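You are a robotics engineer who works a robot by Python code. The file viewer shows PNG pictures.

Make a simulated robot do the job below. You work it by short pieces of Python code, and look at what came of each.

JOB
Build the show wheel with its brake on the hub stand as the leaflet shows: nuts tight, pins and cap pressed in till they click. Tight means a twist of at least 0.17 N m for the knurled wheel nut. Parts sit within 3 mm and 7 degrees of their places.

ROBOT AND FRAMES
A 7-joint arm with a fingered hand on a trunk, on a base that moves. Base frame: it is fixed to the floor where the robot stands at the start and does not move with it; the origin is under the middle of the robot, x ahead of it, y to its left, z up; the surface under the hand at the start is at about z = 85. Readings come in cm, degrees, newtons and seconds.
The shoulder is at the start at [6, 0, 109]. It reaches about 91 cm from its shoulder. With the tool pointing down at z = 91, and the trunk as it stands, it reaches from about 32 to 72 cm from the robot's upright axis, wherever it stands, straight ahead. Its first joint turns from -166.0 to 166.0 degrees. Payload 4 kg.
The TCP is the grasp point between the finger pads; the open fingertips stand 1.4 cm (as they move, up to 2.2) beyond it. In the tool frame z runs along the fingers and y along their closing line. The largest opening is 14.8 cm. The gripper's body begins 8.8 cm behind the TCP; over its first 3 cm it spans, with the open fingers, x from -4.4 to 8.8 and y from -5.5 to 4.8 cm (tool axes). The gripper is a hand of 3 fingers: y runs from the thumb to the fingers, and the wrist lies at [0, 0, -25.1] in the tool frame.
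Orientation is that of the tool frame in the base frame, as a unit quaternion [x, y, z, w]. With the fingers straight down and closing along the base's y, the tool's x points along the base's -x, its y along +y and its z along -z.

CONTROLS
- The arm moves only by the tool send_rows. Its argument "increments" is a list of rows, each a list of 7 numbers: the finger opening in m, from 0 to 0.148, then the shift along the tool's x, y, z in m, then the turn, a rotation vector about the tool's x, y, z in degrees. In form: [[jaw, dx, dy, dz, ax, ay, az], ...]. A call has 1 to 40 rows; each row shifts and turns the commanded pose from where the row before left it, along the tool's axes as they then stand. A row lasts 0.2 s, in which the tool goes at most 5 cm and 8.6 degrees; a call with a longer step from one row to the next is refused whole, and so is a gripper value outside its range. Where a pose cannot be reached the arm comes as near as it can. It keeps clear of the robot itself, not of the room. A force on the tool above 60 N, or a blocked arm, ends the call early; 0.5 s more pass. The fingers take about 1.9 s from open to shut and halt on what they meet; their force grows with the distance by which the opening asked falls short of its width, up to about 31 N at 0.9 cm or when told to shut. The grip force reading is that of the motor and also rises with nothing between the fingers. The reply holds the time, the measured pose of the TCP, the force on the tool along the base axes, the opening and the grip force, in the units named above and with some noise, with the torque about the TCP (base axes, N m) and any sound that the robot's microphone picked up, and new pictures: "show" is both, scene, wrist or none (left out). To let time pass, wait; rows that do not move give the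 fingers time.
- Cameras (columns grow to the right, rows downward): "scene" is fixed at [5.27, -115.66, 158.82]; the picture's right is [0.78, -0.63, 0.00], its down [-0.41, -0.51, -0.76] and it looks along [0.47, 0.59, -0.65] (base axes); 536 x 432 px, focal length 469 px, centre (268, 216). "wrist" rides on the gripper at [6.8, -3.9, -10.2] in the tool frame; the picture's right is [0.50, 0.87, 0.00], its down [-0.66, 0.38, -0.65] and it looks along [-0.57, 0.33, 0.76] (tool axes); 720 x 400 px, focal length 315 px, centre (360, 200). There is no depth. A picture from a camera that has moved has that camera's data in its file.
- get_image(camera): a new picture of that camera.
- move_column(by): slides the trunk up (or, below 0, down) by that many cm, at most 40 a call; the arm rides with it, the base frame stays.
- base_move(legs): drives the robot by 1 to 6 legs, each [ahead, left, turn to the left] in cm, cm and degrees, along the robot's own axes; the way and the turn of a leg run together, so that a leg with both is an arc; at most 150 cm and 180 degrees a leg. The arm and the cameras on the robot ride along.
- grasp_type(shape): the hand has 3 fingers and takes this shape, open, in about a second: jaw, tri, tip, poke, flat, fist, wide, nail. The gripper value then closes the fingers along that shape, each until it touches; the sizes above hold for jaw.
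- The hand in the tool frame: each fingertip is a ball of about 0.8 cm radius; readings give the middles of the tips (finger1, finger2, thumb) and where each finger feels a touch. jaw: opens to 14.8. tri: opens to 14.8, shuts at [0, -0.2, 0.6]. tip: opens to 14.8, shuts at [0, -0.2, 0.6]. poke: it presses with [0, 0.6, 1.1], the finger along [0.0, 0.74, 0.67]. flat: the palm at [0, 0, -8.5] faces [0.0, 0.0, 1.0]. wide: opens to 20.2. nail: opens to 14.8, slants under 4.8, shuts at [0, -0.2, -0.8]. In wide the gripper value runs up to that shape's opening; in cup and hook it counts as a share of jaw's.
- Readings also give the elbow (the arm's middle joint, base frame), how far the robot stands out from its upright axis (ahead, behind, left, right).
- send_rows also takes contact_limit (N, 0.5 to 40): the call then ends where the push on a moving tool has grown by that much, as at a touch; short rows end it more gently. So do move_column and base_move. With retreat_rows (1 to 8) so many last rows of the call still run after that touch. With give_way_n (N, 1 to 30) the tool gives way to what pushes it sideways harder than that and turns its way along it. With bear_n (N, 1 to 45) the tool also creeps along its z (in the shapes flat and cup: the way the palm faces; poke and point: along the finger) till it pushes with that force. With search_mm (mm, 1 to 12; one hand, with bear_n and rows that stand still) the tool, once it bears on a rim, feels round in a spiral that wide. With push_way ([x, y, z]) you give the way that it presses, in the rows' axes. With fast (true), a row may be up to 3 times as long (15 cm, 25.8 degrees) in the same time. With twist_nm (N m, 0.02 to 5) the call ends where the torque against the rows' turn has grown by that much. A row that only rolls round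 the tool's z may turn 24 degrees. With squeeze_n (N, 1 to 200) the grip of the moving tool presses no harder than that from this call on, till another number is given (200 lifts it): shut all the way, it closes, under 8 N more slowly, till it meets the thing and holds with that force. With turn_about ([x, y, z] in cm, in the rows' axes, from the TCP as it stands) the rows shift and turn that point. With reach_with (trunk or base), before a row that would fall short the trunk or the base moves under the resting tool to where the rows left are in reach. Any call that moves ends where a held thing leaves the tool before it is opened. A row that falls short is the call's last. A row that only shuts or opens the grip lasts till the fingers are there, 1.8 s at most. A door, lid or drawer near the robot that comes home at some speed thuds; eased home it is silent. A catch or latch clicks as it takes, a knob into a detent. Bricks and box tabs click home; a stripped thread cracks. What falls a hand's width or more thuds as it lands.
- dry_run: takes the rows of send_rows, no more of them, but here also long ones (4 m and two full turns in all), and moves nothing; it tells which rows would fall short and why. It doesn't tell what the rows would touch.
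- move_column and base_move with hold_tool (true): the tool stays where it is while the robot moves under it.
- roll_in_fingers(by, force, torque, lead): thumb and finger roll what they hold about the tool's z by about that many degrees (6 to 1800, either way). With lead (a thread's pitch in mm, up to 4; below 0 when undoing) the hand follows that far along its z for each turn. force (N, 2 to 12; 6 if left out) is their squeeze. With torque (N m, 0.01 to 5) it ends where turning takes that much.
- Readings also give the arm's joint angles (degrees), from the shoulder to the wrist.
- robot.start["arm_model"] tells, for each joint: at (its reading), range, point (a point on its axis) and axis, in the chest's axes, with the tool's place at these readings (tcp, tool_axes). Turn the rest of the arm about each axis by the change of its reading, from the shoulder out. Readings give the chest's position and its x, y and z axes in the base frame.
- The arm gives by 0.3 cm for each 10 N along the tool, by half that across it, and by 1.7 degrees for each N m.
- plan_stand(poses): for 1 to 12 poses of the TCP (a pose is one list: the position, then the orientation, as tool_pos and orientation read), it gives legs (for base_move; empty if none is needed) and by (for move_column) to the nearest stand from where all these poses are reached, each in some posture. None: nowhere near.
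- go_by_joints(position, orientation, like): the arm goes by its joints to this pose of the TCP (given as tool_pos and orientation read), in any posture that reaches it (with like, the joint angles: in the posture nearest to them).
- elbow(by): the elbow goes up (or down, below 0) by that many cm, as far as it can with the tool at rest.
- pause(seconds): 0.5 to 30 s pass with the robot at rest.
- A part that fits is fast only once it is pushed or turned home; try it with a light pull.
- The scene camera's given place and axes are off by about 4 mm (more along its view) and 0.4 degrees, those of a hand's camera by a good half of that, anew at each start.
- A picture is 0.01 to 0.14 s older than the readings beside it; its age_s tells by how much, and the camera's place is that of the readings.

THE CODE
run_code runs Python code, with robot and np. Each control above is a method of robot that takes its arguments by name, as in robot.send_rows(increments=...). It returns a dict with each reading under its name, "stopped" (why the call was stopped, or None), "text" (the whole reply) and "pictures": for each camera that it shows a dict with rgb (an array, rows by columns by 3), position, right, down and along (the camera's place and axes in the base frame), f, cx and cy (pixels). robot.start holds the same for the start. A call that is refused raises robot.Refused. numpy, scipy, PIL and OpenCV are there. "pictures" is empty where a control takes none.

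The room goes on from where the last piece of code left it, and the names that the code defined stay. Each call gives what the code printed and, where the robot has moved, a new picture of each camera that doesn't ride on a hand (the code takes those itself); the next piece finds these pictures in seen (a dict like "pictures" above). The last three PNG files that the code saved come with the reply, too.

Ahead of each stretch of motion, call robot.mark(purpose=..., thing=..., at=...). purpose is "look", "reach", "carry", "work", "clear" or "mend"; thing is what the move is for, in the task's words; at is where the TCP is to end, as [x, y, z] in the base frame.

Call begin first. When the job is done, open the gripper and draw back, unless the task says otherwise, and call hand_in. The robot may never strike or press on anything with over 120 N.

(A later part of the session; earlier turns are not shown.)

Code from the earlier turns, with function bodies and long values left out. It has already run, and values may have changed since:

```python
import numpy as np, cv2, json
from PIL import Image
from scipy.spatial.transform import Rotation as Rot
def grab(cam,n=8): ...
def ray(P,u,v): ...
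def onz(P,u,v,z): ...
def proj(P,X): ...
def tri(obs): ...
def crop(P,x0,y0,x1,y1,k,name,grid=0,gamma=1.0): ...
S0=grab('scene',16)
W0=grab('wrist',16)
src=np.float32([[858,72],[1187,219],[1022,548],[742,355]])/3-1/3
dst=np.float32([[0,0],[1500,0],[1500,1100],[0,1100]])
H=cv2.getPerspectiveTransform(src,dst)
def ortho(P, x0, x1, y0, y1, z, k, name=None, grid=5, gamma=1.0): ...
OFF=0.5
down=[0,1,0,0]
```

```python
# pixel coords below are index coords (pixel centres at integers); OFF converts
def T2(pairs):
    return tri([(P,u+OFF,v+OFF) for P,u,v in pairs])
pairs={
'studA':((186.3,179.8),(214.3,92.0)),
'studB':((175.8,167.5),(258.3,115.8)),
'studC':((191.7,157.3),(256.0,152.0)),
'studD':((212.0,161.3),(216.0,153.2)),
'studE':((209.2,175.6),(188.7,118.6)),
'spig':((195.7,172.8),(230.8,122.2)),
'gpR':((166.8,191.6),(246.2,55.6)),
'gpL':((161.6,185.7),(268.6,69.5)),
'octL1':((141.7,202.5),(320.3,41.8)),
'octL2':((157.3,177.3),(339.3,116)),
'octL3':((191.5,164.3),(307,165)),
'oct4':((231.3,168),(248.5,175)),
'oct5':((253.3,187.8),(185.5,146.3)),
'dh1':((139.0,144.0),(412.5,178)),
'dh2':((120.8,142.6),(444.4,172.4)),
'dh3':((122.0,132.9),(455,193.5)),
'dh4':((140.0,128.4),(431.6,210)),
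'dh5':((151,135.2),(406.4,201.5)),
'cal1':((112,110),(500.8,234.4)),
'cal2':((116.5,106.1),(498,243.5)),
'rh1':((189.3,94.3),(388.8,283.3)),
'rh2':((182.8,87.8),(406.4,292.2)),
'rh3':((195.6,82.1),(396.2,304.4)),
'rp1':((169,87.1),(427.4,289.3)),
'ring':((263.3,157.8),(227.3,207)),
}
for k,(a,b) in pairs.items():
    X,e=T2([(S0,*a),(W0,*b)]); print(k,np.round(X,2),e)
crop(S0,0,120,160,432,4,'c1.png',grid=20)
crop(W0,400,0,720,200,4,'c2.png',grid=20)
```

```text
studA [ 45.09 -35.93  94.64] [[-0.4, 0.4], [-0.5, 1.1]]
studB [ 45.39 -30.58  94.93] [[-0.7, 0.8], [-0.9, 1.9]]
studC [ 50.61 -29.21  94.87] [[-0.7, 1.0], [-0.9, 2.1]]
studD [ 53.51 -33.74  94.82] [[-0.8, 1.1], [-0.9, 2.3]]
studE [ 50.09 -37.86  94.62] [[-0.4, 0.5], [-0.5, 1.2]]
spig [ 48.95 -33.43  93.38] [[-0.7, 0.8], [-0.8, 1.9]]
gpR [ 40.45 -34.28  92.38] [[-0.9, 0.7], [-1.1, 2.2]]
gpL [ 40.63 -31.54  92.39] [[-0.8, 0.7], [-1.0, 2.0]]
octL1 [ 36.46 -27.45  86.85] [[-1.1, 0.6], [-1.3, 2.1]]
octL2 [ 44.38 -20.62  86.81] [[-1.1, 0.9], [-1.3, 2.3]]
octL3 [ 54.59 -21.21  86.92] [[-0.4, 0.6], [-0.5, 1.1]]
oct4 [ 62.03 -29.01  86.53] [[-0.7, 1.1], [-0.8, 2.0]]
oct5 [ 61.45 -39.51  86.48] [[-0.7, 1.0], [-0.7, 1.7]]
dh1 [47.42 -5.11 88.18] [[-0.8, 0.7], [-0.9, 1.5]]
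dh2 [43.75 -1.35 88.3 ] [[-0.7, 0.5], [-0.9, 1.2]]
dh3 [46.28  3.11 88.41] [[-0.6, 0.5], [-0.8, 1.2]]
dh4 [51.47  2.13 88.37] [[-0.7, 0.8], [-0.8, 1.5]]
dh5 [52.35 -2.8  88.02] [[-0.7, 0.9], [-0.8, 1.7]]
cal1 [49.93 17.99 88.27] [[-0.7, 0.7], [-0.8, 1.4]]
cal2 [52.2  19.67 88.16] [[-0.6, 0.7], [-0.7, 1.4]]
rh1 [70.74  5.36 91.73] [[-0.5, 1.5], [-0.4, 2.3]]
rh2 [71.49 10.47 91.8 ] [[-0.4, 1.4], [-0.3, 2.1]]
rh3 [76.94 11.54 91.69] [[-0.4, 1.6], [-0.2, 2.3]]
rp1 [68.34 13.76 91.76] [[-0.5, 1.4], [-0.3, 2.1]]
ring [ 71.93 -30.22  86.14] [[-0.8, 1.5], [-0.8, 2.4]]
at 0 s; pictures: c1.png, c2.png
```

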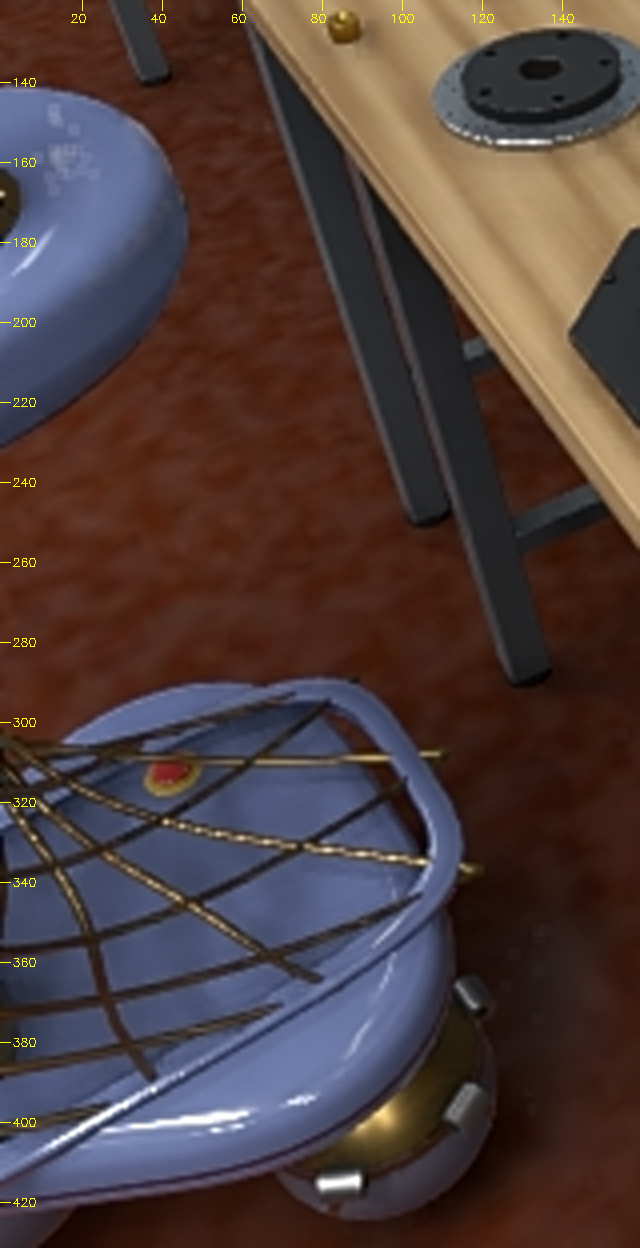

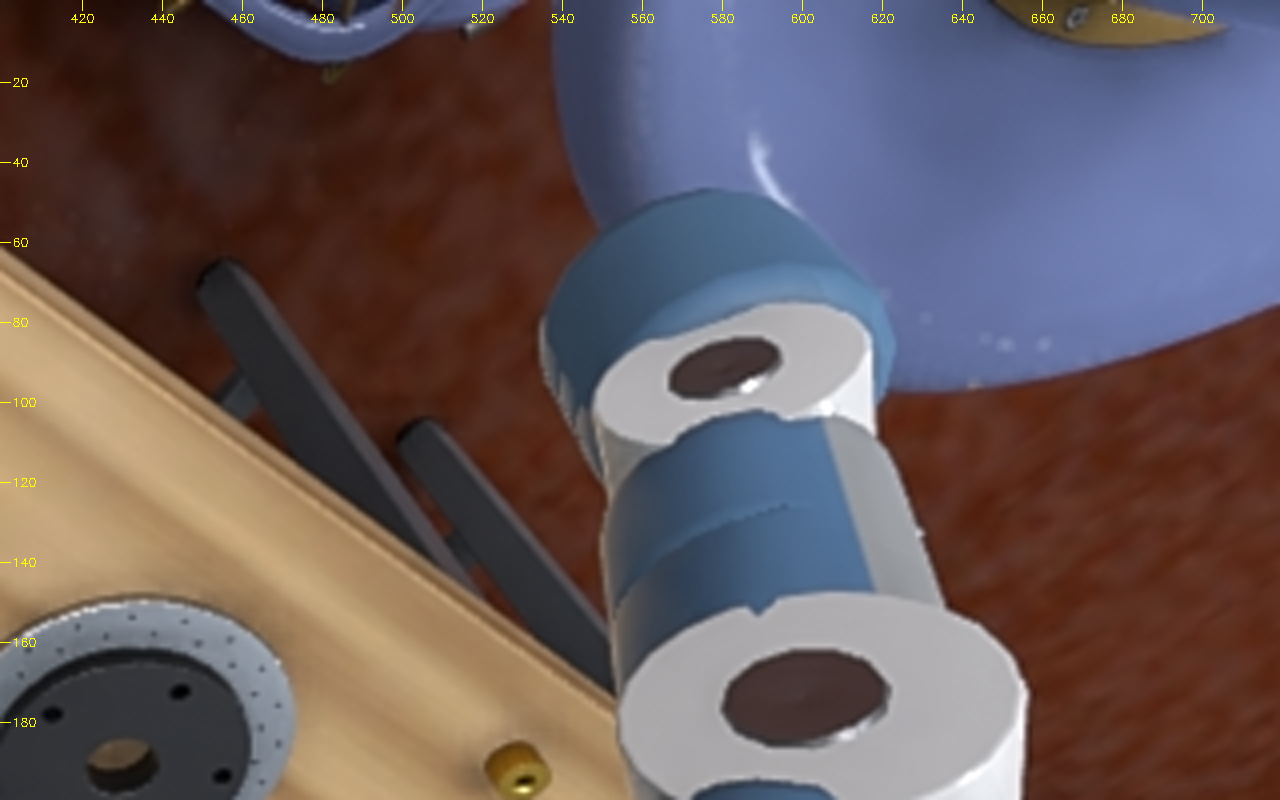

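```python
sp=[(0,141),(20,143.5),(35,152),(44,165),(47,178),(44,190),(35,204),(20,218),(0,231),(5,168)]
wp=[(538,0),(538,20),(542,40),(548,55),(625,97),(645,97),(680,90),(720,76),(648,0),(680,11),(705,6)]
for z in (80,84,88,92):
    print(z,'S',[tuple(np.round(onz(S0,u,v,z)[:2],1).tolist()) for u,v in sp])
    print(z,'W',[tuple(np.round(onz(W0,u,v,z)[:2],1).tolist()) for u,v in wp])
print('basket',T2([(S0,120,337.3),(W0,482,19)]))
print('leg',onz(S0,131,289,0),onz(W0,452,66,0),onz(S0,107,249,0))
for uv in [(59.5,113.5),(240,63),(290,431),(535,293),(535,243),(175,280)]: print(uv,np.round(onz(S0,*uv,85.5),1))
for uv in [(249.8,79.5),(411,181),(115.5,98.5),(85.5,124),(165.5,152)]: print('nut',np.round(onz(S0,uv[0]+.5,uv[1]+.5,87.7),1))
```

```text
80 S [(19.2, 37.4), (23.6, 31.9), (25.7, 24.0), (25.5, 15.3), (23.9, 8.2), (21.3, 3.1), (17.4, -1.6), (12.5, -4.9), (7.0, -6.9), (16.0, 20.9)]
80 W [(18.5, -3.9), (20.1, -1.9), (21.6, 0.7), (22.5, 3.2), (20.6, 19.6), (19.0, 22.5), (15.5, 26.2), (11.1, 29.2), (11.0, 9.0), (9.5, 14.2), (7.5, 16.5)]
84 S [(18.4, 29.7), (22.7, 24.4), (24.7, 16.9), (24.4, 8.6), (23.0, 1.9), (20.5, -2.9), (16.7, -7.4), (12.1, -10.5), (7.0, -12.4), (15.5, 13.9)]
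84 W [(18.9, -5.9), (20.4, -4.1), (21.8, -1.6), (22.7, 0.7), (20.9, 15.8), (19.4, 18.4), (16.1, 21.8), (12.2, 24.6), (12.0, 6.0), (10.7, 10.8), (8.8, 12.9)]
88 S [(17.7, 21.9), (21.8, 17.0), (23.6, 9.9), (23.4, 2.0), (22.0, -4.4), (19.7, -9.0), (16.1, -13.1), (11.7, -16.2), (6.9, -17.9), (14.9, 7.0)]
88 W [(19.4, -7.9), (20.8, -6.2), (22.0, -4.0), (22.8, -1.9), (21.2, 11.9), (19.8, 14.3), (16.8, 17.4), (13.2, 20.0), (13.1, 3.0), (11.9, 7.4), (10.1, 9.3)]
92 S [(17.0, 14.1), (20.8, 9.5), (22.6, 2.8), (22.4, -4.7), (21.1, -10.7), (18.9, -15.0), (15.5, -18.9), (11.4, -21.8), (6.8, -23.5), (14.4, 0.1)]
92 W [(19.8, -9.8), (21.1, -8.3), (22.2, -6.3), (22.9, -4.4), (21.4, 8.1), (20.2, 10.2), (17.5, 13.1), (14.2, 15.4), (14.1, 0.0), (13.0, 4.0), (11.5, 5.7)]
basket (array([ 28.18208036,  32.60638461, -29.87646985]), [[-10.9, 1.7], [-10.5, 7.2]])
leg [42.99177625 27.79135894  0.        ] [41.96401462 24.12909553  0.        ] [45.28351845 57.92097339  0.        ]
(59.5, 113.5) [37.9 32.3 85.5]
(240, 63) [106.9  28.5  85.5]
(290, 431) [ 29.  -91.5  85.5]
(535, 293) [  85.7 -101.3   85.5]
(535, 243) [ 99.6 -93.9  85.5]
(175, 280) [ 30.9 -52.9  85.5]
nut [98.  10.  87.7]
nut [ 93.9 -63.4  87.7]
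nut [54.9 26.  87.7]
nut [40.7 16.1 87.7]
nut [ 51.8 -12.5  87.7]
at 0 s; pictures: none, as the robot has not moved
```

```python
from scipy.spatial.transform import Slerp
R0=Rot.from_quat([0,1,0,0])
def Rz(psi,lean=0,az=0):
    R=Rot.from_euler('z',psi,degrees=True)*R0
    if lean: # fingers lean toward azimuth az
        R=Rot.from_rotvec(np.radians(lean)*np.array([np.sin(np.radians(az)),-np.cos(np.radians(az)),0]))*R
    return R
def psi_of(R):
    y=R.apply([0,1,0]); return np.degrees(np.arctan2(y[1],y[0]))-90
class St: pass
st=St(); st.p=np.array([31.0,-24.7,120.1]); st.R=Rz(0); st.g=14.8; st.last=robot.start; st.log=[]
def rows_from(p,R,poses):
    rows=[]
    for (q,Q,g) in poses:
        d=R.inv().apply(q-p)/100; a=(R.inv()*Q).as_rotvec(degrees=True)
        rows.append([float(np.clip(g/100,0,0.202))]+d.tolist()+a.tolist()); p,R=q,Q
    return rows
def dry(pts,shift=(0,0,0)):
    poses=[(np.array(p,float)-np.array(shift),R,8) for p,R in pts]
    try: return robot.dry_run(increments=rows_from(st.p,st.R,poses))['text']
    except Exception as e: return 'refused '+str(e)
sh=(7.5,-33.5,0)
for name,pts in {'pad':[((73.5,-49,100),Rz(-33)),((73.5,-49,88),Rz(-33))],
 'brk':[((41.5,-33,100),Rz(-33)),((41.5,-33,89),Rz(-33))],
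 'cal':[((51.7,18,98),Rz(-83)),((51.7,18,86.5),Rz(-83))],
 'spacer':[((44.5,-88.3,98),Rz(-50)),((44.5,-88.3,86.5),Rz(-50))],
 'cap':[((75,-20.5,98),Rz(-50)),((75,-20.5,87),Rz(-50))],
 'far':[((78,-33.5,89),Rz(-50)),((79,-33.5,89),Rz(-50)),((80,-33.5,89),Rz(-50)),((81,-33.5,89),Rz(-50)),((83,-33.5,89),Rz(-50))],
 }.items(): print(name,dry(pts,sh))
```

```text
pad every row is in reach
fingertips at the last pose, as now bent (base frame): [[62.3, -8.1, 87.4], [74.2, -15.8, 87.4], [61.6, -22.3, 87.4]]
brk every row is in reach
fingertips at the last pose, as now bent (base frame): [[30.3, 7.9, 88.4], [42.2, 0.2, 88.4], [29.6, -6.3, 88.4]]
cal every row is in reach
fingertips at the last pose, as now bent (base frame): [[47.5, 59.2, 85.9], [49.2, 45.1, 85.9], [36.1, 50.6, 85.9]]
spacer every row is in reach
fingertips at the last pose, as now bent (base frame): [[35.6, -46.6, 85.9], [44.8, -57.5, 85.9], [30.8, -60.0, 85.9]]
cap every row is in reach
fingertips at the last pose, as now bent (base frame): [[66.1, 21.2, 86.4], [75.3, 10.3, 86.4], [61.3, 7.8, 86.4]]
far would fall short: row 3, 4, 5 (row 3: the arm is stretched; short by 0.4 cm and 0.0 degrees; no clear posture reaches the last pose from here; it does with the base 10.0 cm ahead and 0.0 to the left; it does with the tool turned by [19.0, -23.0, 0.0] degrees about the base axes; with reach_with the robot looks for a place from which the rows are in reach)
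fingertips at the last pose, as now bent (base frame): [[74.1, 8.2, 88.4], [83.3, -2.7, 88.4], [69.3, -5.1, 88.4]]
at 0 s; pictures: scene
```

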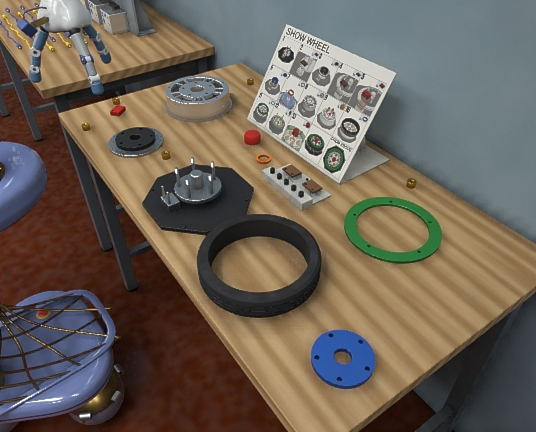

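```python
def show(r,keys=('t','tool_pos','wrist_force','wrist_torque','gripper_width','finger_force','stopped')):
    R=Rot.from_quat(r['orientation'])
    print({k:r.get(k) for k in keys},'psi %.2f'%psi_of(R),'zax',np.round(R.apply([0,0,1]),3))
    extra=[k for k in r if k not in robot.start and k not in('text',)]
    if extra: print('   ',{k:r[k] for k in extra})
robot.mark(purpose='reach',thing='first brake pad',at=[73.5,-49,88])
r=robot.base_move(legs=[[7.2,-33.5,0]]); print(r['text']); st.last=r
V={'0':W0}; RD={'0':robot.start}
V['1']=grab('wrist',6); RD['1']=r; S1=grab('scene',8)
print(V['1']['position'],V['1']['along'],V['1']['right'])
Image.fromarray(V['1']['rgb']).resize((1440,800),Image.LANCZOS).save('w.png')
Image.fromarray(S1['rgb']).resize((1340,1080),Image.LANCZOS).save('s.png')
```

```text
t: 2.4
tool_pos: [38.05, -58.49, 120.0]
orientation: [0.003, 1.0, 0.0, 0.0]
wrist_force: [-0.1, 0.9, -1.0]
wrist_torque: [0.0, 0.0, 0.0]
gripper_width: 14.8
finger_force: 0.3
shape: jaw
fingertips: [[7.13, 4.07, 0.63], [-7.05, 4.16, 0.57], [0.0, -8.16, 0.62]]
joint angles: [-33.8, -6.6, -71.9, 93.9, -6.3, 88.2, -127.7]
elbow: [12.82, -37.8, 142.61]
trunk travel left (down, up): [-52.5, 6.5]
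robot x, y, heading: [7.11, -33.86, -0.3]
stands out: [39.3, 32.2, 32.1, 33.6]
chest position: [7.16, -33.71, 108.97]
chest axes: [[1.0, -0.0054, 0.0001], [0.0054, 1.0, -0.0002], [-0.0001, 0.0002, 1.0]]
[ 31.21 -62.52 130.26] [ 0.5682  0.3246 -0.7562] [-0.496   0.8683  0.    ]
at 2 s; pictures: scene, w.png, s.png
```

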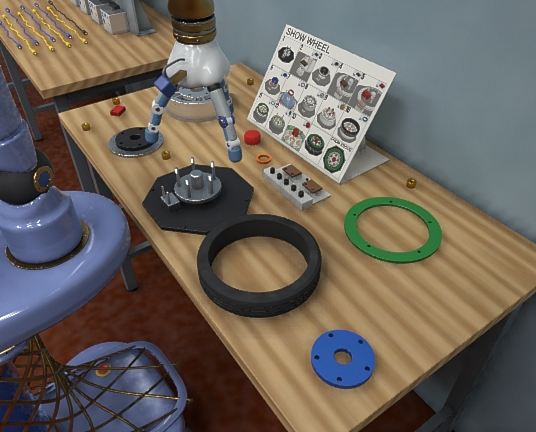

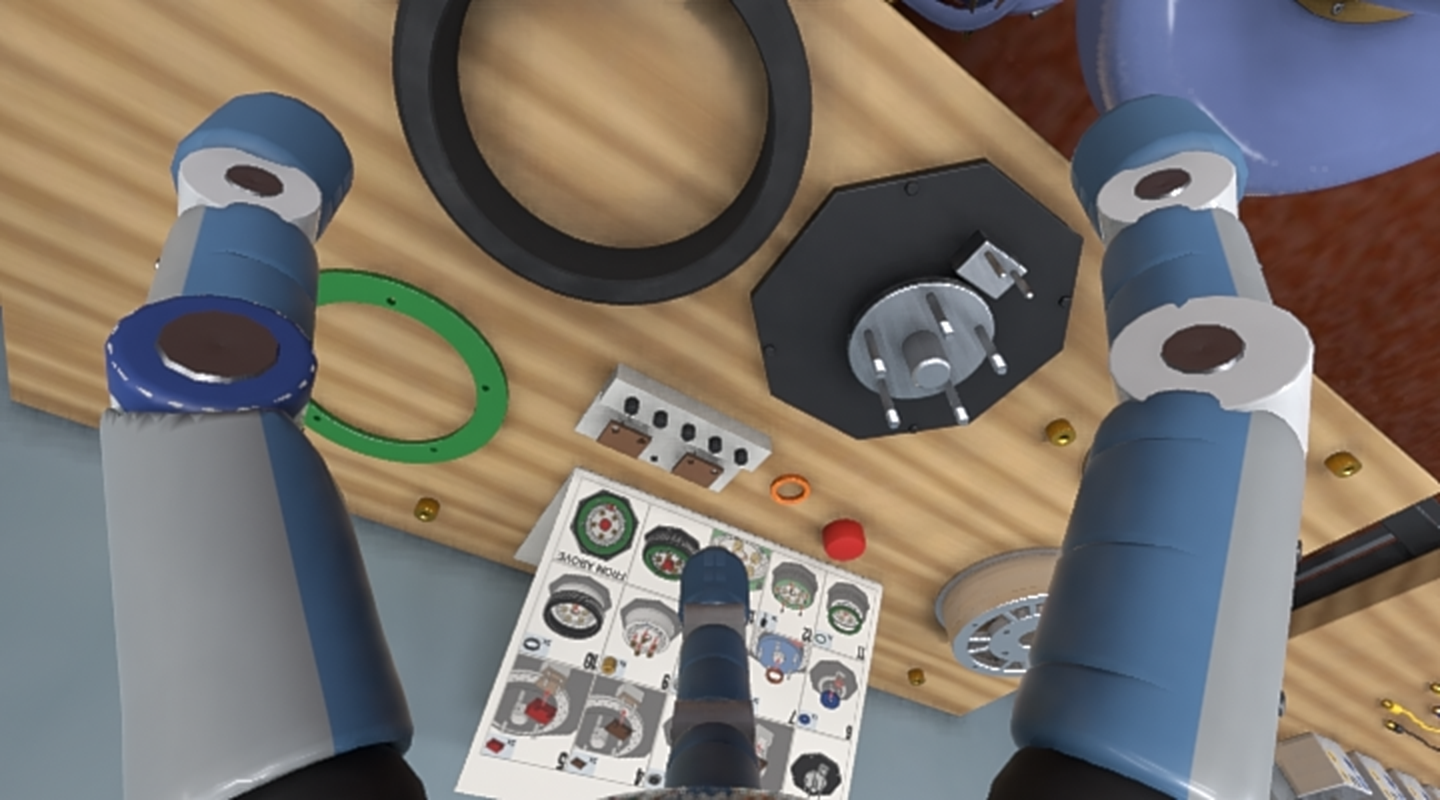

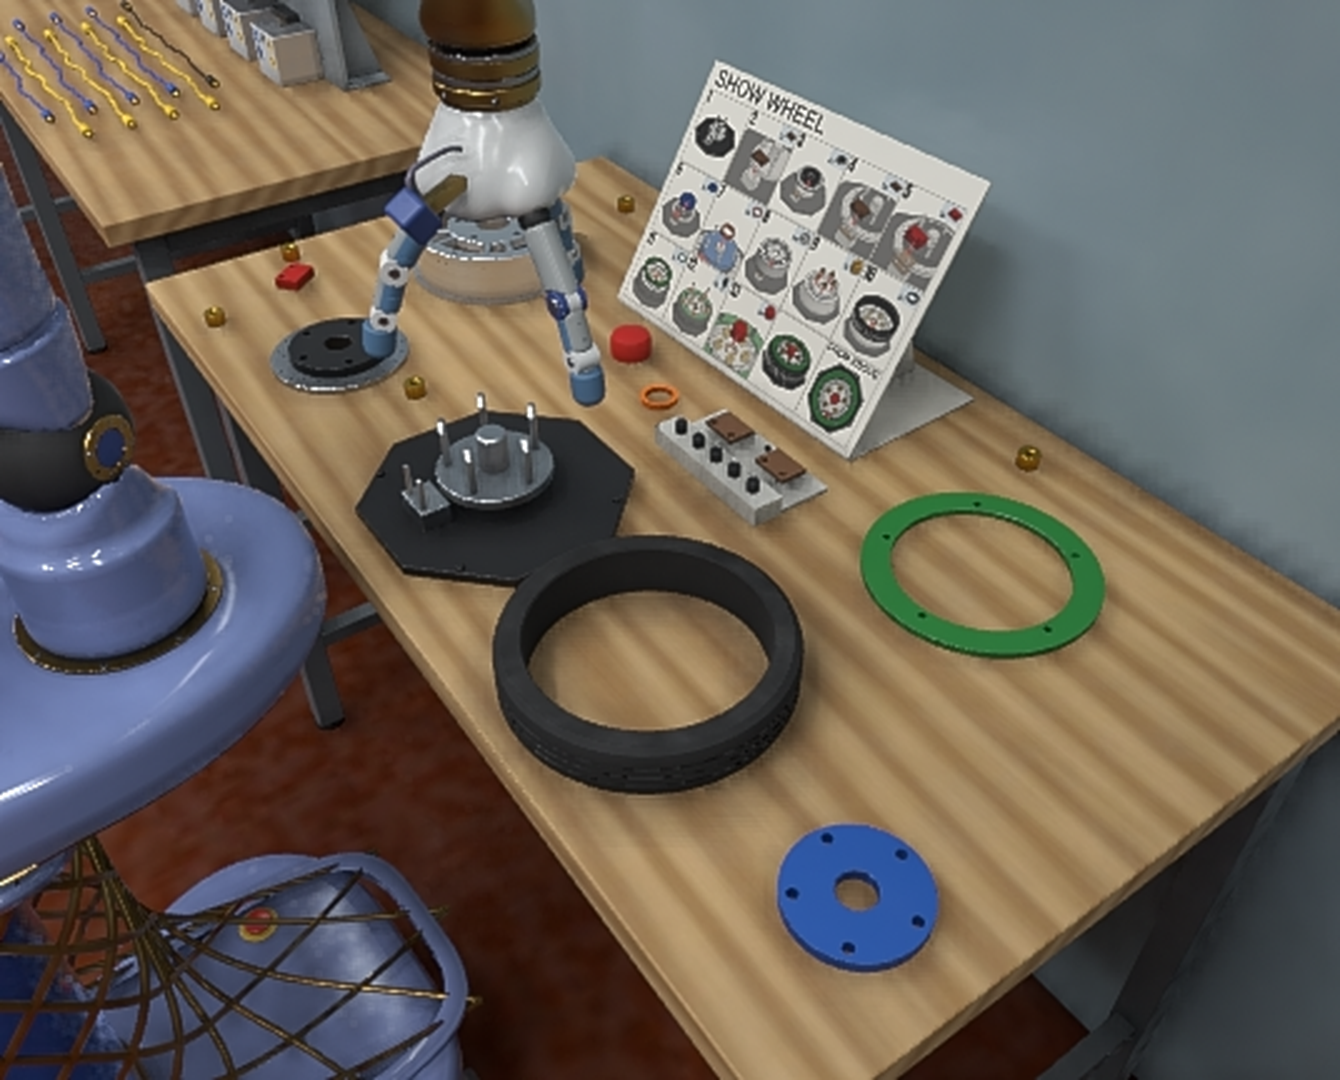

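```python
Image.fromarray(crop(V['1'],220,225,450,400,7,None)[::-1,::-1]).save('c1.png')
crop(V['1'],280,170,440,290,9,'c2.png',grid=10)
crop(V['1'],410,100,550,225,9,'c3.png',grid=10)
```

```text
at 2 s; pictures: c1.png, c2.png, c3.png
```

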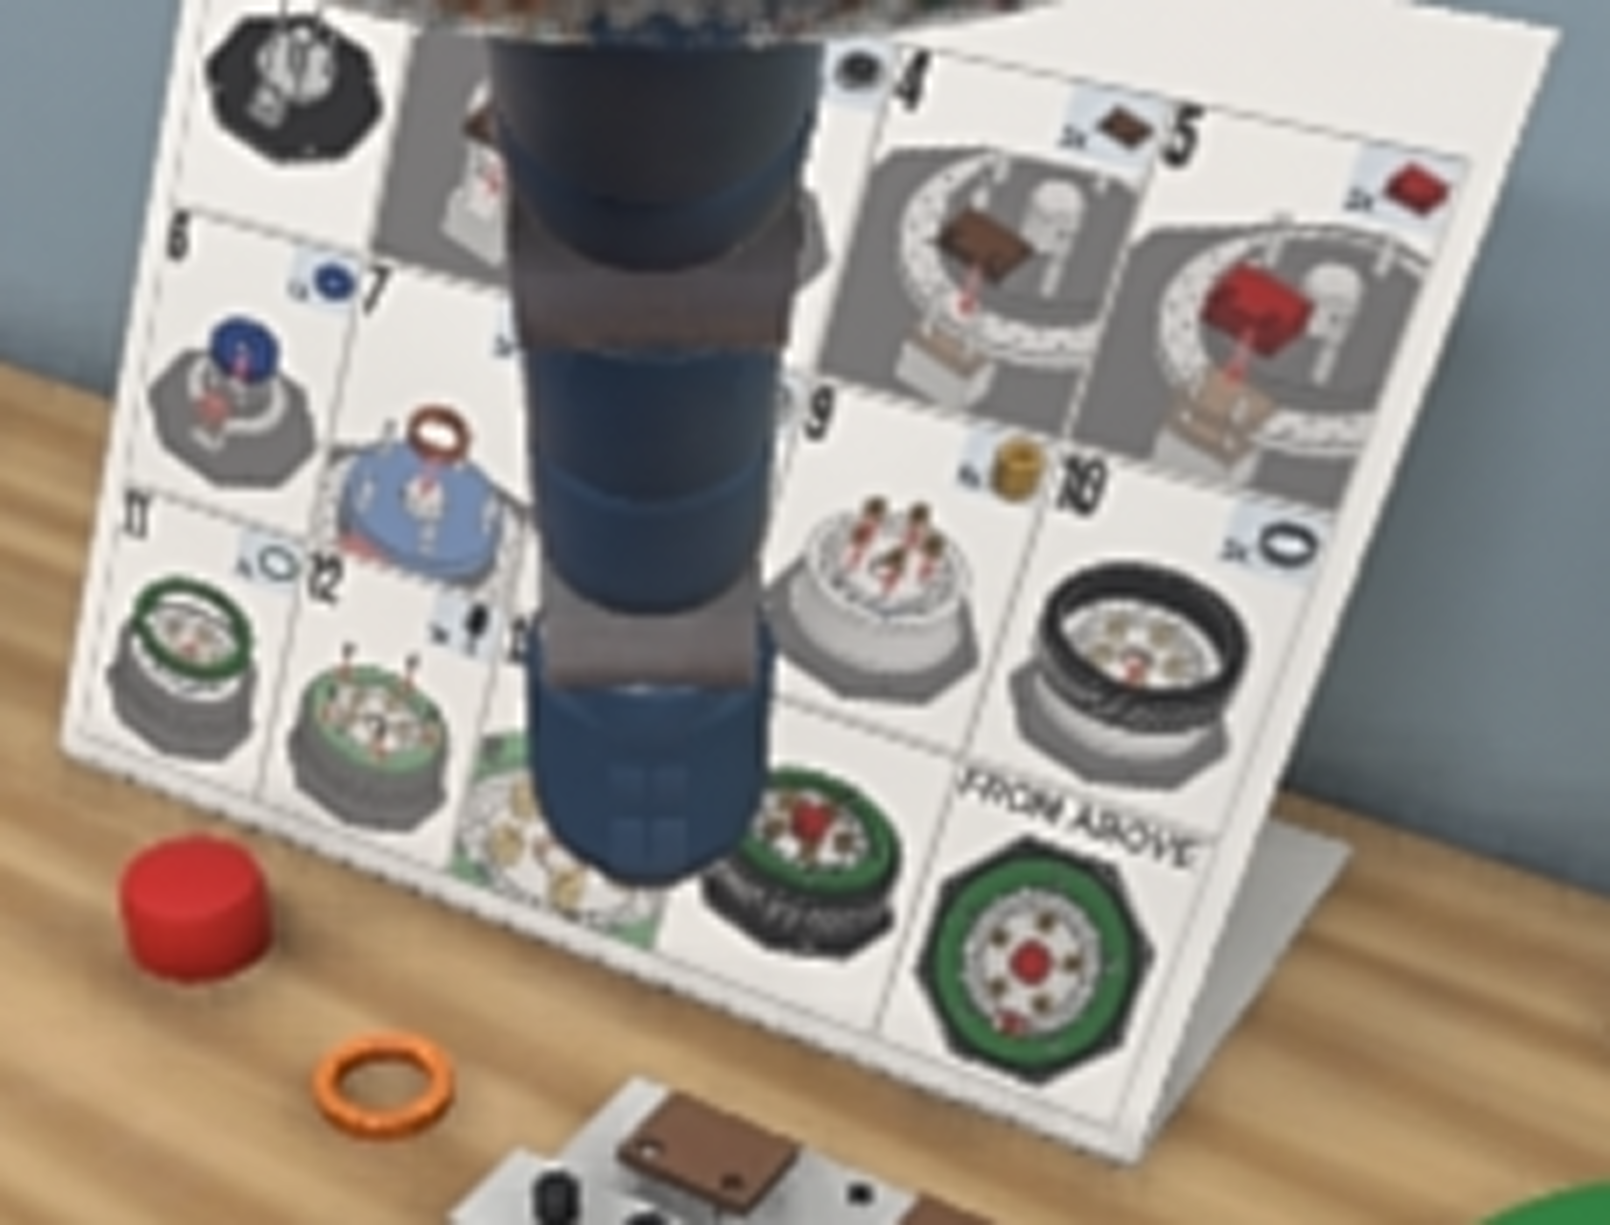

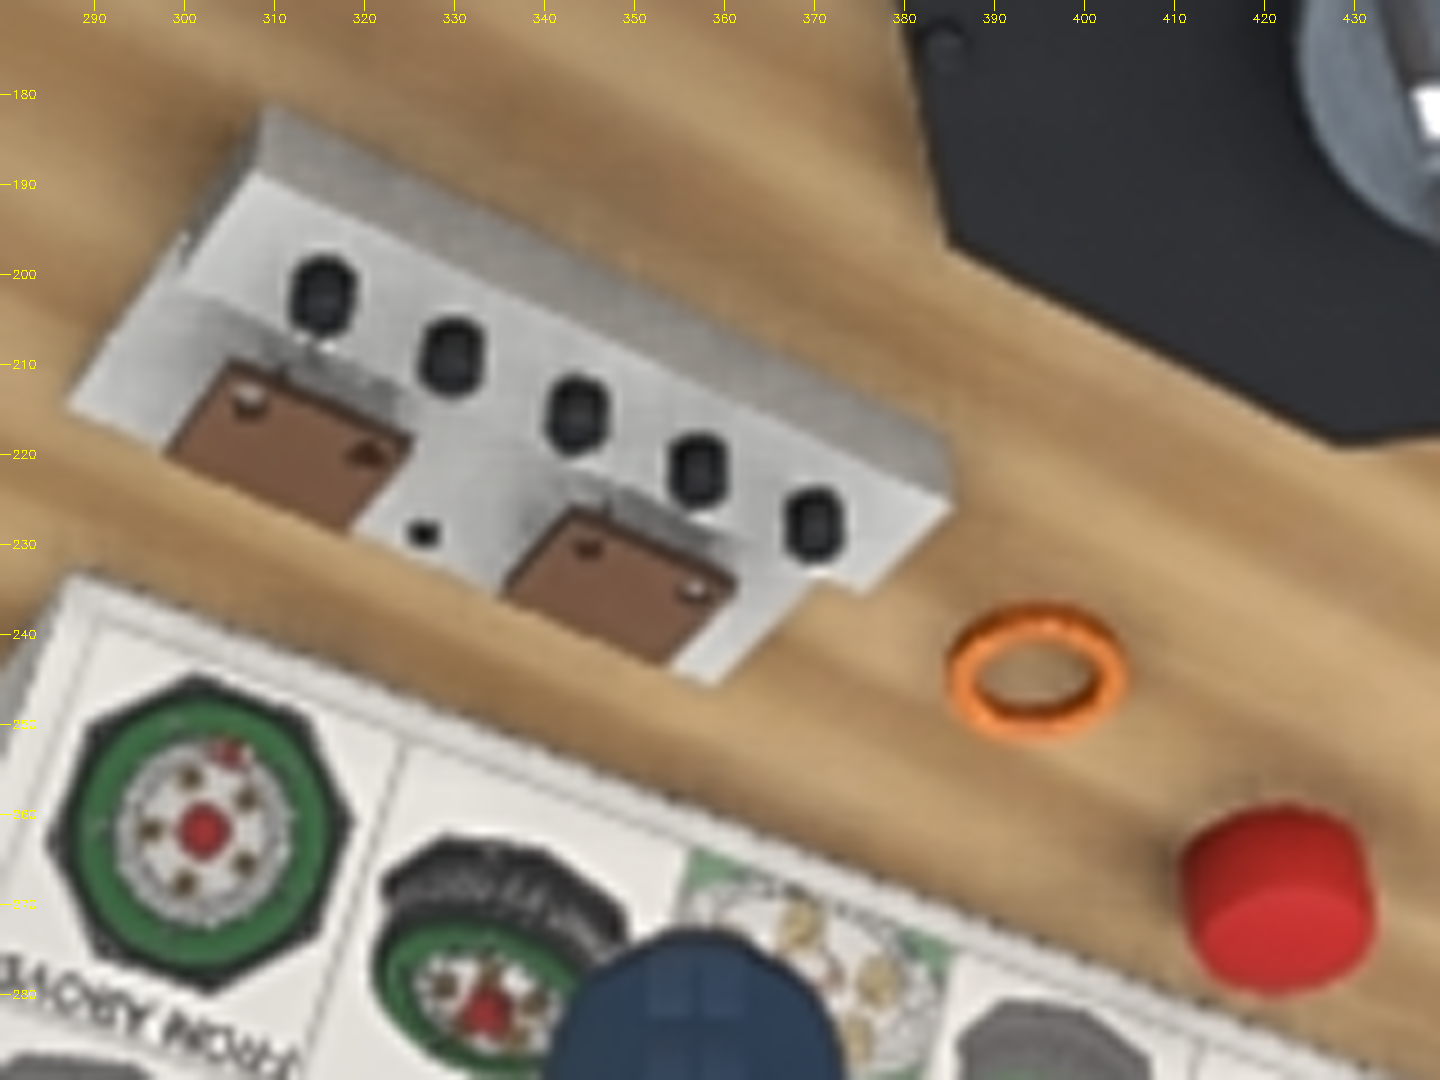

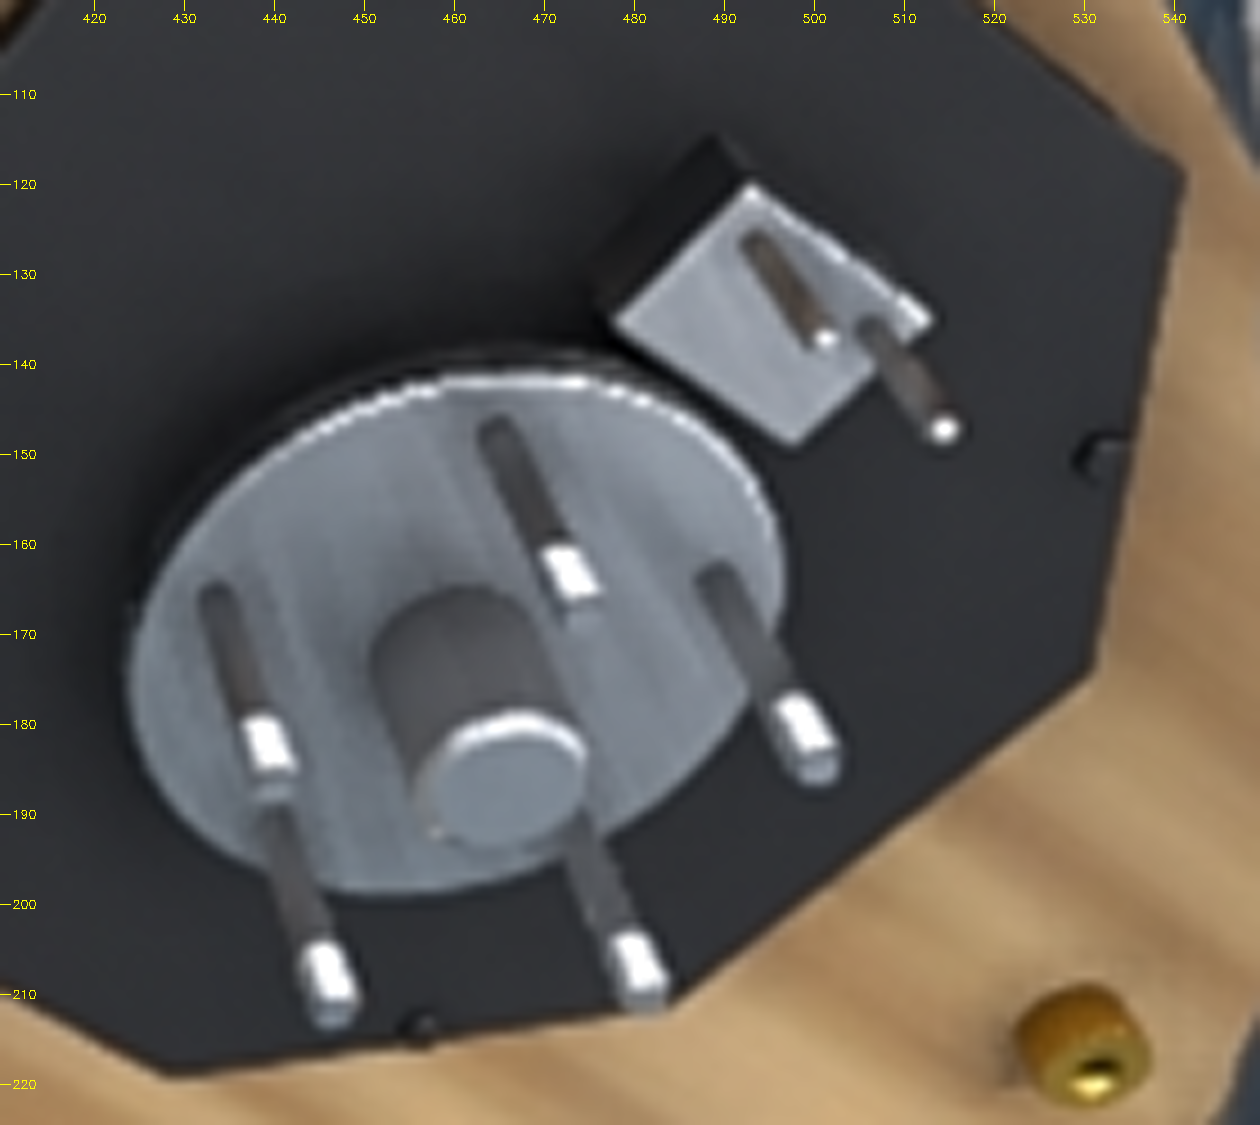

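```python
from scipy.optimize import least_squares
V['S']=S0
OBS=[] # (view,name,u,v)
def add(view,**kw):
    global OBS
    for k,(u,v) in kw.items():
        OBS=[o for o in OBS if not(o[0]==view and o[1]==k)]; OBS.append((view,k,u,v))
for k,(a,b) in pairs.items(): add('S',**{k:a}); add('0',**{k:b})
add('1',studA=(474,167),studB=(500.3,184.3),studC=(481.3,209.8),studD=(446.4,211.8),studE=(439.8,186.6),spig=(466,186.6),gpR=(501.3,137.3),gpL=(514.4,147.4),
    octL1=(541.3,119),octL2=(531.2,174),octL3=(484,211.3),oct4=(428.5,219.3),oct5=(385,196.7),ring=(394.5,245),
    bRo=(493,120.2),bLo=(513.3,134.9),bRi=(477.7,135.2),bLi=(497.6,149.2),
    p1a=(305.3,210.2),p1b=(325.6,218.6),p1c=(318.3,229),p1d=(297.6,220.4),p2a=(343.3,226.3),p2b=(361.5,234.6),p2c=(353.8,243.8),p2d=(335.3,235.6),
    p1h1=(307.2,214.2),p1h2=(320.4,219.8),p2h1=(344.8,230.3),p2h2=(356.7,235.2),tdot=(326.6,228.8),tr1=(308.2,188.7),tr2=(385.5,226),tr3=(286.8,214.5),tr4=(358.5,245.8),
    pin1=(315.3,204),pin2=(329.6,210.8),pin3=(343.4,217.2),pin4=(357,223.6),pin5=(370,229.3))
add('0',bRo=(248.6,39.2),bLo=(282.3,59.9),bRi=(240.6,60),bLi=(272.5,79.6))
add('S',p1a=(312.5,191.6),p1b=(301.8,183.2),p1d=(321.7,187.4),p2a=(292,176.5),p2b=(282,168.7),p2d=(301.3,172.8),p2c=(291.3,164.6),p1h1=(312.2,188.9),p1h2=(305.2,183.4),p2h1=(291.8,173.8),p2h2=(285.2,168.6),
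    tr1=(301.5,203.3),tr2=(261.3,169.7),tr3=(330.5,194.6),tr4=(289.5,163.2),tdot=(306.6,178.8),pin1=(300.7,192),pin2=(293.2,186),pin3=(286,180),pin4=(279,174.2),pin5=(272,168.5))
CAL={'w':np.zeros(6),'s':np.zeros(6)}; DV={}; PT={}
def Rcam(P): return np.stack([P['right'],P['down'],P['along']],1)
def cam(view,cal=None,dv=None):
    P=V[view] if isinstance(view,str) else view
    isS=P['rgb'].shape[1]==536
    c=(cal or CAL)['s' if isS else 'w']
    M=Rcam(P); U,_,Vt=np.linalg.svd(M); M=U@Vt
    pos=P['position']+M@c[:3]; M=M@Rot.from_rotvec(c[3:],degrees=True).as_matrix()
    d=(DV if dv is None else dv).get(view) if isinstance(view,str) else None
    if d is not None: pos=pos+d[:3]; M=Rot.from_rotvec(d[3:],degrees=True).as_matrix()@M
    Q=dict(P); Q.update(position=pos,right=M[:,0],down=M[:,1],along=M[:,2]); return Q
SIG={'S':0.6}
def BA(verbose=True,sp=0.06,sr=0.05):
    names=sorted({o[1] for o in OBS if sum(p[1]==o[1] for p in OBS)>1}); views=sorted({o[0] for o in OBS if not o[0].startswith('S')})
    obs=[o for o in OBS if o[1] in names]; idx={n:i for i,n in enumerate(names)}
    X0=np.array([tri([(cam(o[0]),o[2]+OFF,o[3]+OFF) for o in obs if o[1]==n])[0] for n in names])
    byv={v:[o for o in obs if o[0]==v] for v in {o[0] for o in obs}}
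    arr={v:(np.array([idx[o[1]] for o in l]),np.array([[o[2]+OFF,o[3]+OFF] for o in l])) for v,l in byv.items()}
    nv=len(views)
    def un(x): return {'w':x[:6],'s':x[6:12]},{v:x[12+6*i:18+6*i] for i,v in enumerate(views)},x[12+6*nv:].reshape(-1,3)
    def f(x):
        cal,dv,X=un(x); res=[]
        for v,(ii,uv) in arr.items(): res.append(((proj(cam(v,cal,dv),X[ii])-uv)/(0.5 if v.startswith('S') else SIG.get(v,0.5))).ravel())
        res+= [x[:3]/0.2,x[3:6]/0.25,x[6:9]/0.5,x[9:12]/0.4]+[np.r_[d[:3]/sp,d[3:]/sr] for d in dv.values()]
        return np.concatenate(res)
    s=least_squares(f,np.r_[CAL['w'],CAL['s'],np.concatenate([DV.get(v,np.zeros(6)) for v in views]),X0.ravel()],loss='soft_l1',f_scale=2)
    cal,dv,X=un(s.x); CAL.update(cal); DV.update(dv); PT.update({n:X[i] for n,i in idx.items()})
    C=np.linalg.inv(s.jac.T@s.jac); sd=np.sqrt(np.diag(C))
    if verbose:
        print('w',np.round(CAL['w'],3),'sd',np.round(sd[:6],3)); print('s',np.round(CAL['s'],3))
        for v,(ii,uv) in sorted(arr.items()):
            e=proj(cam(v),X[ii])-uv; bad=[(names[i],np.round(x,1).tolist()) for i,x in zip(ii,e) if np.linalg.norm(x)>1.3]
            print(v,len(ii),'rms %.2f'%np.sqrt((e**2).mean()),np.round(DV.get(v,0),2),bad)
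def pp(*pre):
    for n in sorted(PT):
        if not pre or any(n.startswith(p) for p in pre): print(n,np.round(PT[n],2),end=' | ')
    print()
BA(); pp()
```

```text
w [ 0.029  0.02   0.005 -0.103  0.104 -0.043] sd [0.193 0.191 0.193 0.219 0.187 0.143]
s [ 0.126  0.162 -0.094 -0.279 -0.037  0.061]
0 29 rms 0.17 [ 0.01 -0.   -0.01  0.01 -0.02 -0.01] []
1 39 rms 0.15 [-0.01  0.    0.01 -0.01  0.02  0.01] []
S 46 rms 0.23 0 []
bLi [ 43.2  -30.81  88.25] | bLo [ 40.22 -30.6   88.19] | bRi [ 42.92 -35.2   88.17] | bRo [ 39.98 -35.04  88.22] | cal1 [50.86 20.34 86.28] | cal2 [53.19 22.02 86.22] | dh1 [47.88 -4.25 86.9 ] | dh2 [44.22 -0.26 86.86] | dh3 [46.86  4.41 86.89] | dh4 [52.09  3.26 86.99] | dh5 [52.89 -1.92 86.77] | gpL [ 40.82 -31.46  91.56] | gpR [ 40.61 -34.25  91.53] | oct4 [ 62.35 -28.84  85.78] | oct5 [ 61.74 -39.47  85.78] | octL1 [ 36.6  -27.25  85.86] | octL2 [ 44.55 -20.28  85.9 ] | octL3 [ 55.18 -20.88  85.87] | p1a [ 71.21 -51.22  86.94] | p1b [ 71.51 -46.88  86.78] | p1d [ 74.16 -51.5   87.12] | p1h1 [ 71.73 -50.57  87.18] | p1h2 [ 71.93 -47.74  87.11] | p2a [ 71.82 -42.83  86.54] | p2b [ 72.12 -38.47  86.51] | p2c [ 75.5  -38.38  86.35] | p2d [ 75.02 -42.97  86.47] | p2h1 [ 72.33 -42.2   86.87] | p2h2 [ 72.36 -39.46  86.96] | pin1 [ 67.81 -50.58  88.12] | pin2 [ 67.99 -47.63  88.14] | pin3 [ 68.13 -44.7   88.21] | pin4 [ 68.38 -41.65  88.16] | pin5 [ 68.38 -38.79  88.33] | rh1 [71.35  6.11 90.77] | rh2 [72.15 11.34 90.82] | rh3 [77.57 12.32 90.77] | ring [ 72.38 -30.07  85.37] | rp1 [69.06 14.83 90.68] | spig [ 49.17 -33.37  92.67] | studA [ 45.3  -35.9   94.05] | studB [ 45.62 -30.48  94.17] | studC [ 50.88 -29.09  94.08] | studD [ 53.8  -33.68  94.12] | studE [ 50.36 -37.84  94.07] | tdot [ 75.02 -45.04  85.61] | tr1 [ 66.15 -52.85  86.91] | tr2 [ 67.21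 -35.86  86.95] | tr3 [ 75.42 -53.54  85.42] | tr4 [ 76.25 -36.81  85.65] |
at 2 s; pictures: none, as the robot has not moved
```

```python
def Rs(s): # state: x,y,z,psi,lx,ly  (lx,ly: lean of the fingers toward +x,+y in deg)
    return Rot.from_rotvec([s[5],-s[4],0],degrees=True)*Rot.from_euler('z',s[3],degrees=True)*R0
def state_of(p,R,near):
    z=R.apply([0,0,1]); ang=np.degrees(np.arccos(np.clip(-z[2],-1,1))); h=z[:2]/max(np.linalg.norm(z[:2]),1e-9)*ang
    R2=Rot.from_rotvec([h[1],-h[0],0],degrees=True).inv()*R; psi=psi_of(R2); psi+=360*np.round((near-psi)/360)
    return np.r_[p,psi,h]
def meas(r=None):
    r=r or st.last; return state_of(np.array(r['tool_pos']),Rot.from_quat(r['orientation']),st.s[3])
def path(s0,wps,v=4.0,w=7.5,blend=4.0,acc=1.3):
    Pts=[np.array(s0,float)]
    for q in wps:
        a=Pts[-1].copy(); q=[x for x in q]
        for i,x in enumerate(q):
            if x is not None: a[i]=x
        Pts.append(a)
    k=v/w
    def dist(a,b): return max(np.linalg.norm((b-a)[:3]),k*np.linalg.norm((b-a)[3:]))
    D=[Pts[0]]; seg=[0]
    for i in range(1,len(Pts)):
        if i<len(Pts)-1:
            l0,l1=dist(Pts[i-1],Pts[i]),dist(Pts[i],Pts[i+1]); bl=blend[i-1] if hasattr(blend,'__len__') else blend
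            a=Pts[i]+(Pts[i-1]-Pts[i])*min(bl/max(l0,1e-6),0.5); b=Pts[i]+(Pts[i+1]-Pts[i])*min(bl/max(l1,1e-6),0.5)
            for t in np.linspace(0,1,13): D.append((1-t)**2*a+2*t*(1-t)*Pts[i]+t*t*b); seg.append(i-1 if t<=.5 else i)
        else: D.append(Pts[i]); seg.append(i-1)
    D=np.array(D); L=np.r_[0,np.cumsum([dist(D[i],D[i+1]) for i in range(len(D)-1)])]
    n=1
    while True:
        sp=np.minimum(v,acc*np.minimum(np.arange(1,n+1),np.arange(n,0,-1)))
        if sp.sum()>=L[-1]-1e-9: break
        n+=1
    ss=np.cumsum(sp)*L[-1]/sp.sum()
    S=np.stack([np.interp(ss,L,D[:,j]) for j in range(6)],1)
    return S,[seg[min(np.searchsorted(L,x-1e-9),len(seg)-1)] for x in ss]
def go(wps,g=None,v=4.0,w=7.5,blend=4.0,acc=1.3,hold=0,dryrun=False,quiet=False,**kw):
    S,seg=path(st.s,wps,v,w,blend,acc)
    gs=[(st.g if g is None else (g[i] if hasattr(g,'__len__') else g)) for i in seg]
    poses=[(s[:3],Rs(s),x) for s,x in zip(S,gs)]; poses+=[poses[-1]]*hold
    rows=rows_from(st.s[:3],Rs(st.s),poses)
    if dryrun: print(len(rows),robot.dry_run(increments=rows[:40])['text']); return
    assert len(rows)<=40,len(rows)
    r=robot.send_rows(increments=rows,**kw); st.last=r; st.g=gs[-1]; st.s=S[-1].copy()
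    if r['stopped'] or 'bear_n' in kw or 'give_way_n' in kw: st.s=meas(r)
    st.log.append((st.s.copy(),r))
    if not quiet: rep(r)
    return r
def rep(r):
    m=meas(r); print('t',r['t'],'pose',np.round(m,2),'err',np.round(m-st.s,2),'F',r['wrist_force'],'T',r['wrist_torque'],'w',r['gripper_width'],'gf',r['finger_force'],'stop:',r['stopped'],'q',r['joint angles'],'chest',r['chest position'])
    known=set(robot.start)|{'text'}
    ex={k:r[k] for k in r if k not in known}
    if ex: print('   ',ex)
    L=[l for l in r['text'].split('\n') if l.split(':')[0] not in known and l.split(':')[0] not in ex and l.strip()]
    if L: print('   ',L)
def snap(name,n=6,save='w.png',k=2):
    V[name]=grab('wrist',n); RD[name]=st.last
    if save: Image.fromarray(V[name]['rgb']).resize((720*k,400*k),Image.LANCZOS).save(save)
    return V[name]
st.s=np.array([38.08,-58.55,120.07,-0.27,0,0]); st.g=14.8
robot.mark(purpose='reach',thing='first brake pad',at=[73,-49.2,87.5])
r=go([[64,-51.5,104,-33]],g=7.0); print(r['fingertips']); snap('2')
print(V['2']['position'],V['2']['along'],V['2']['right'])
```

```text
t 5.0 pose [ 6.4170e+01 -5.1140e+01  1.0389e+02 -3.3130e+01  1.1000e-01 -3.0000e-02] err [ 0.17  0.36 -0.11 -0.13  0.11 -0.03] F [0.2, -0.5, 0.2] T [-0.01, -0.01, -0.03] w 6.98 gf 0.1 stop: None q [-14.0, 46.5, -60.0, 72.9, 39.4, 81.6, -100.0] chest [7.17, -33.7, 108.98]
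    {"joints allow a turn about the tool's z of": [280.0, -80.0]}
[[3.76, 2.09, 0.68], [-3.71, 2.08, 0.6], [0.02, -4.35, 0.6]]
[ 56.22 -50.94 114.18] [ 0.6529 -0.0362 -0.7566] [ 0.0539  0.9985 -0.0012]
at 5 s; pictures: scene, w.png
```

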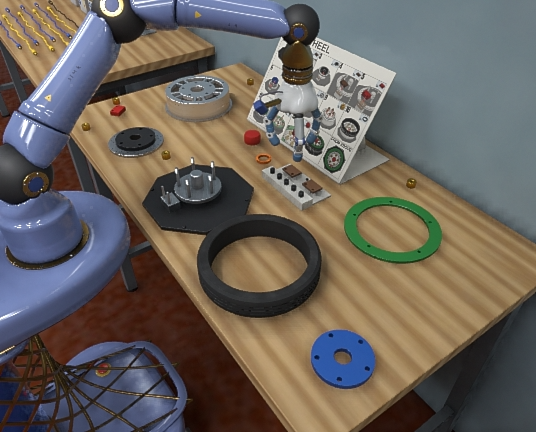

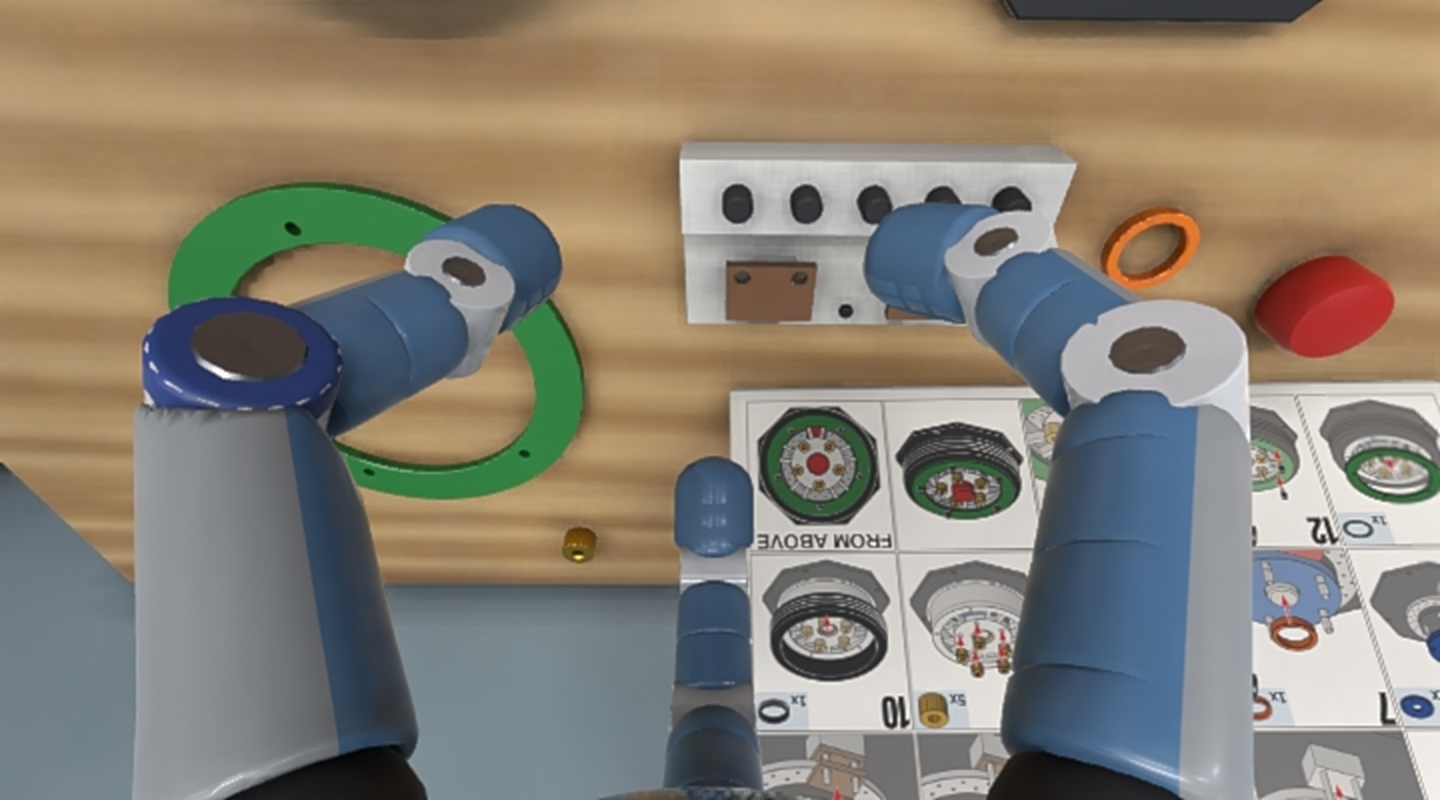

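```python
np.set_printoptions(suppress=True,precision=3,linewidth=170)
crop(V['2'],335,60,495,180,9,'c2.png',grid=10)
Image.fromarray(crop(V['2'],360,185,540,400,7,None)[::-1,::-1]).save('c1.png')
crop(V['2'],520,90,720,200,7,'c3.png',grid=10)
```

```text
at 5 s; pictures: c2.png, c1.png, c3.png
```

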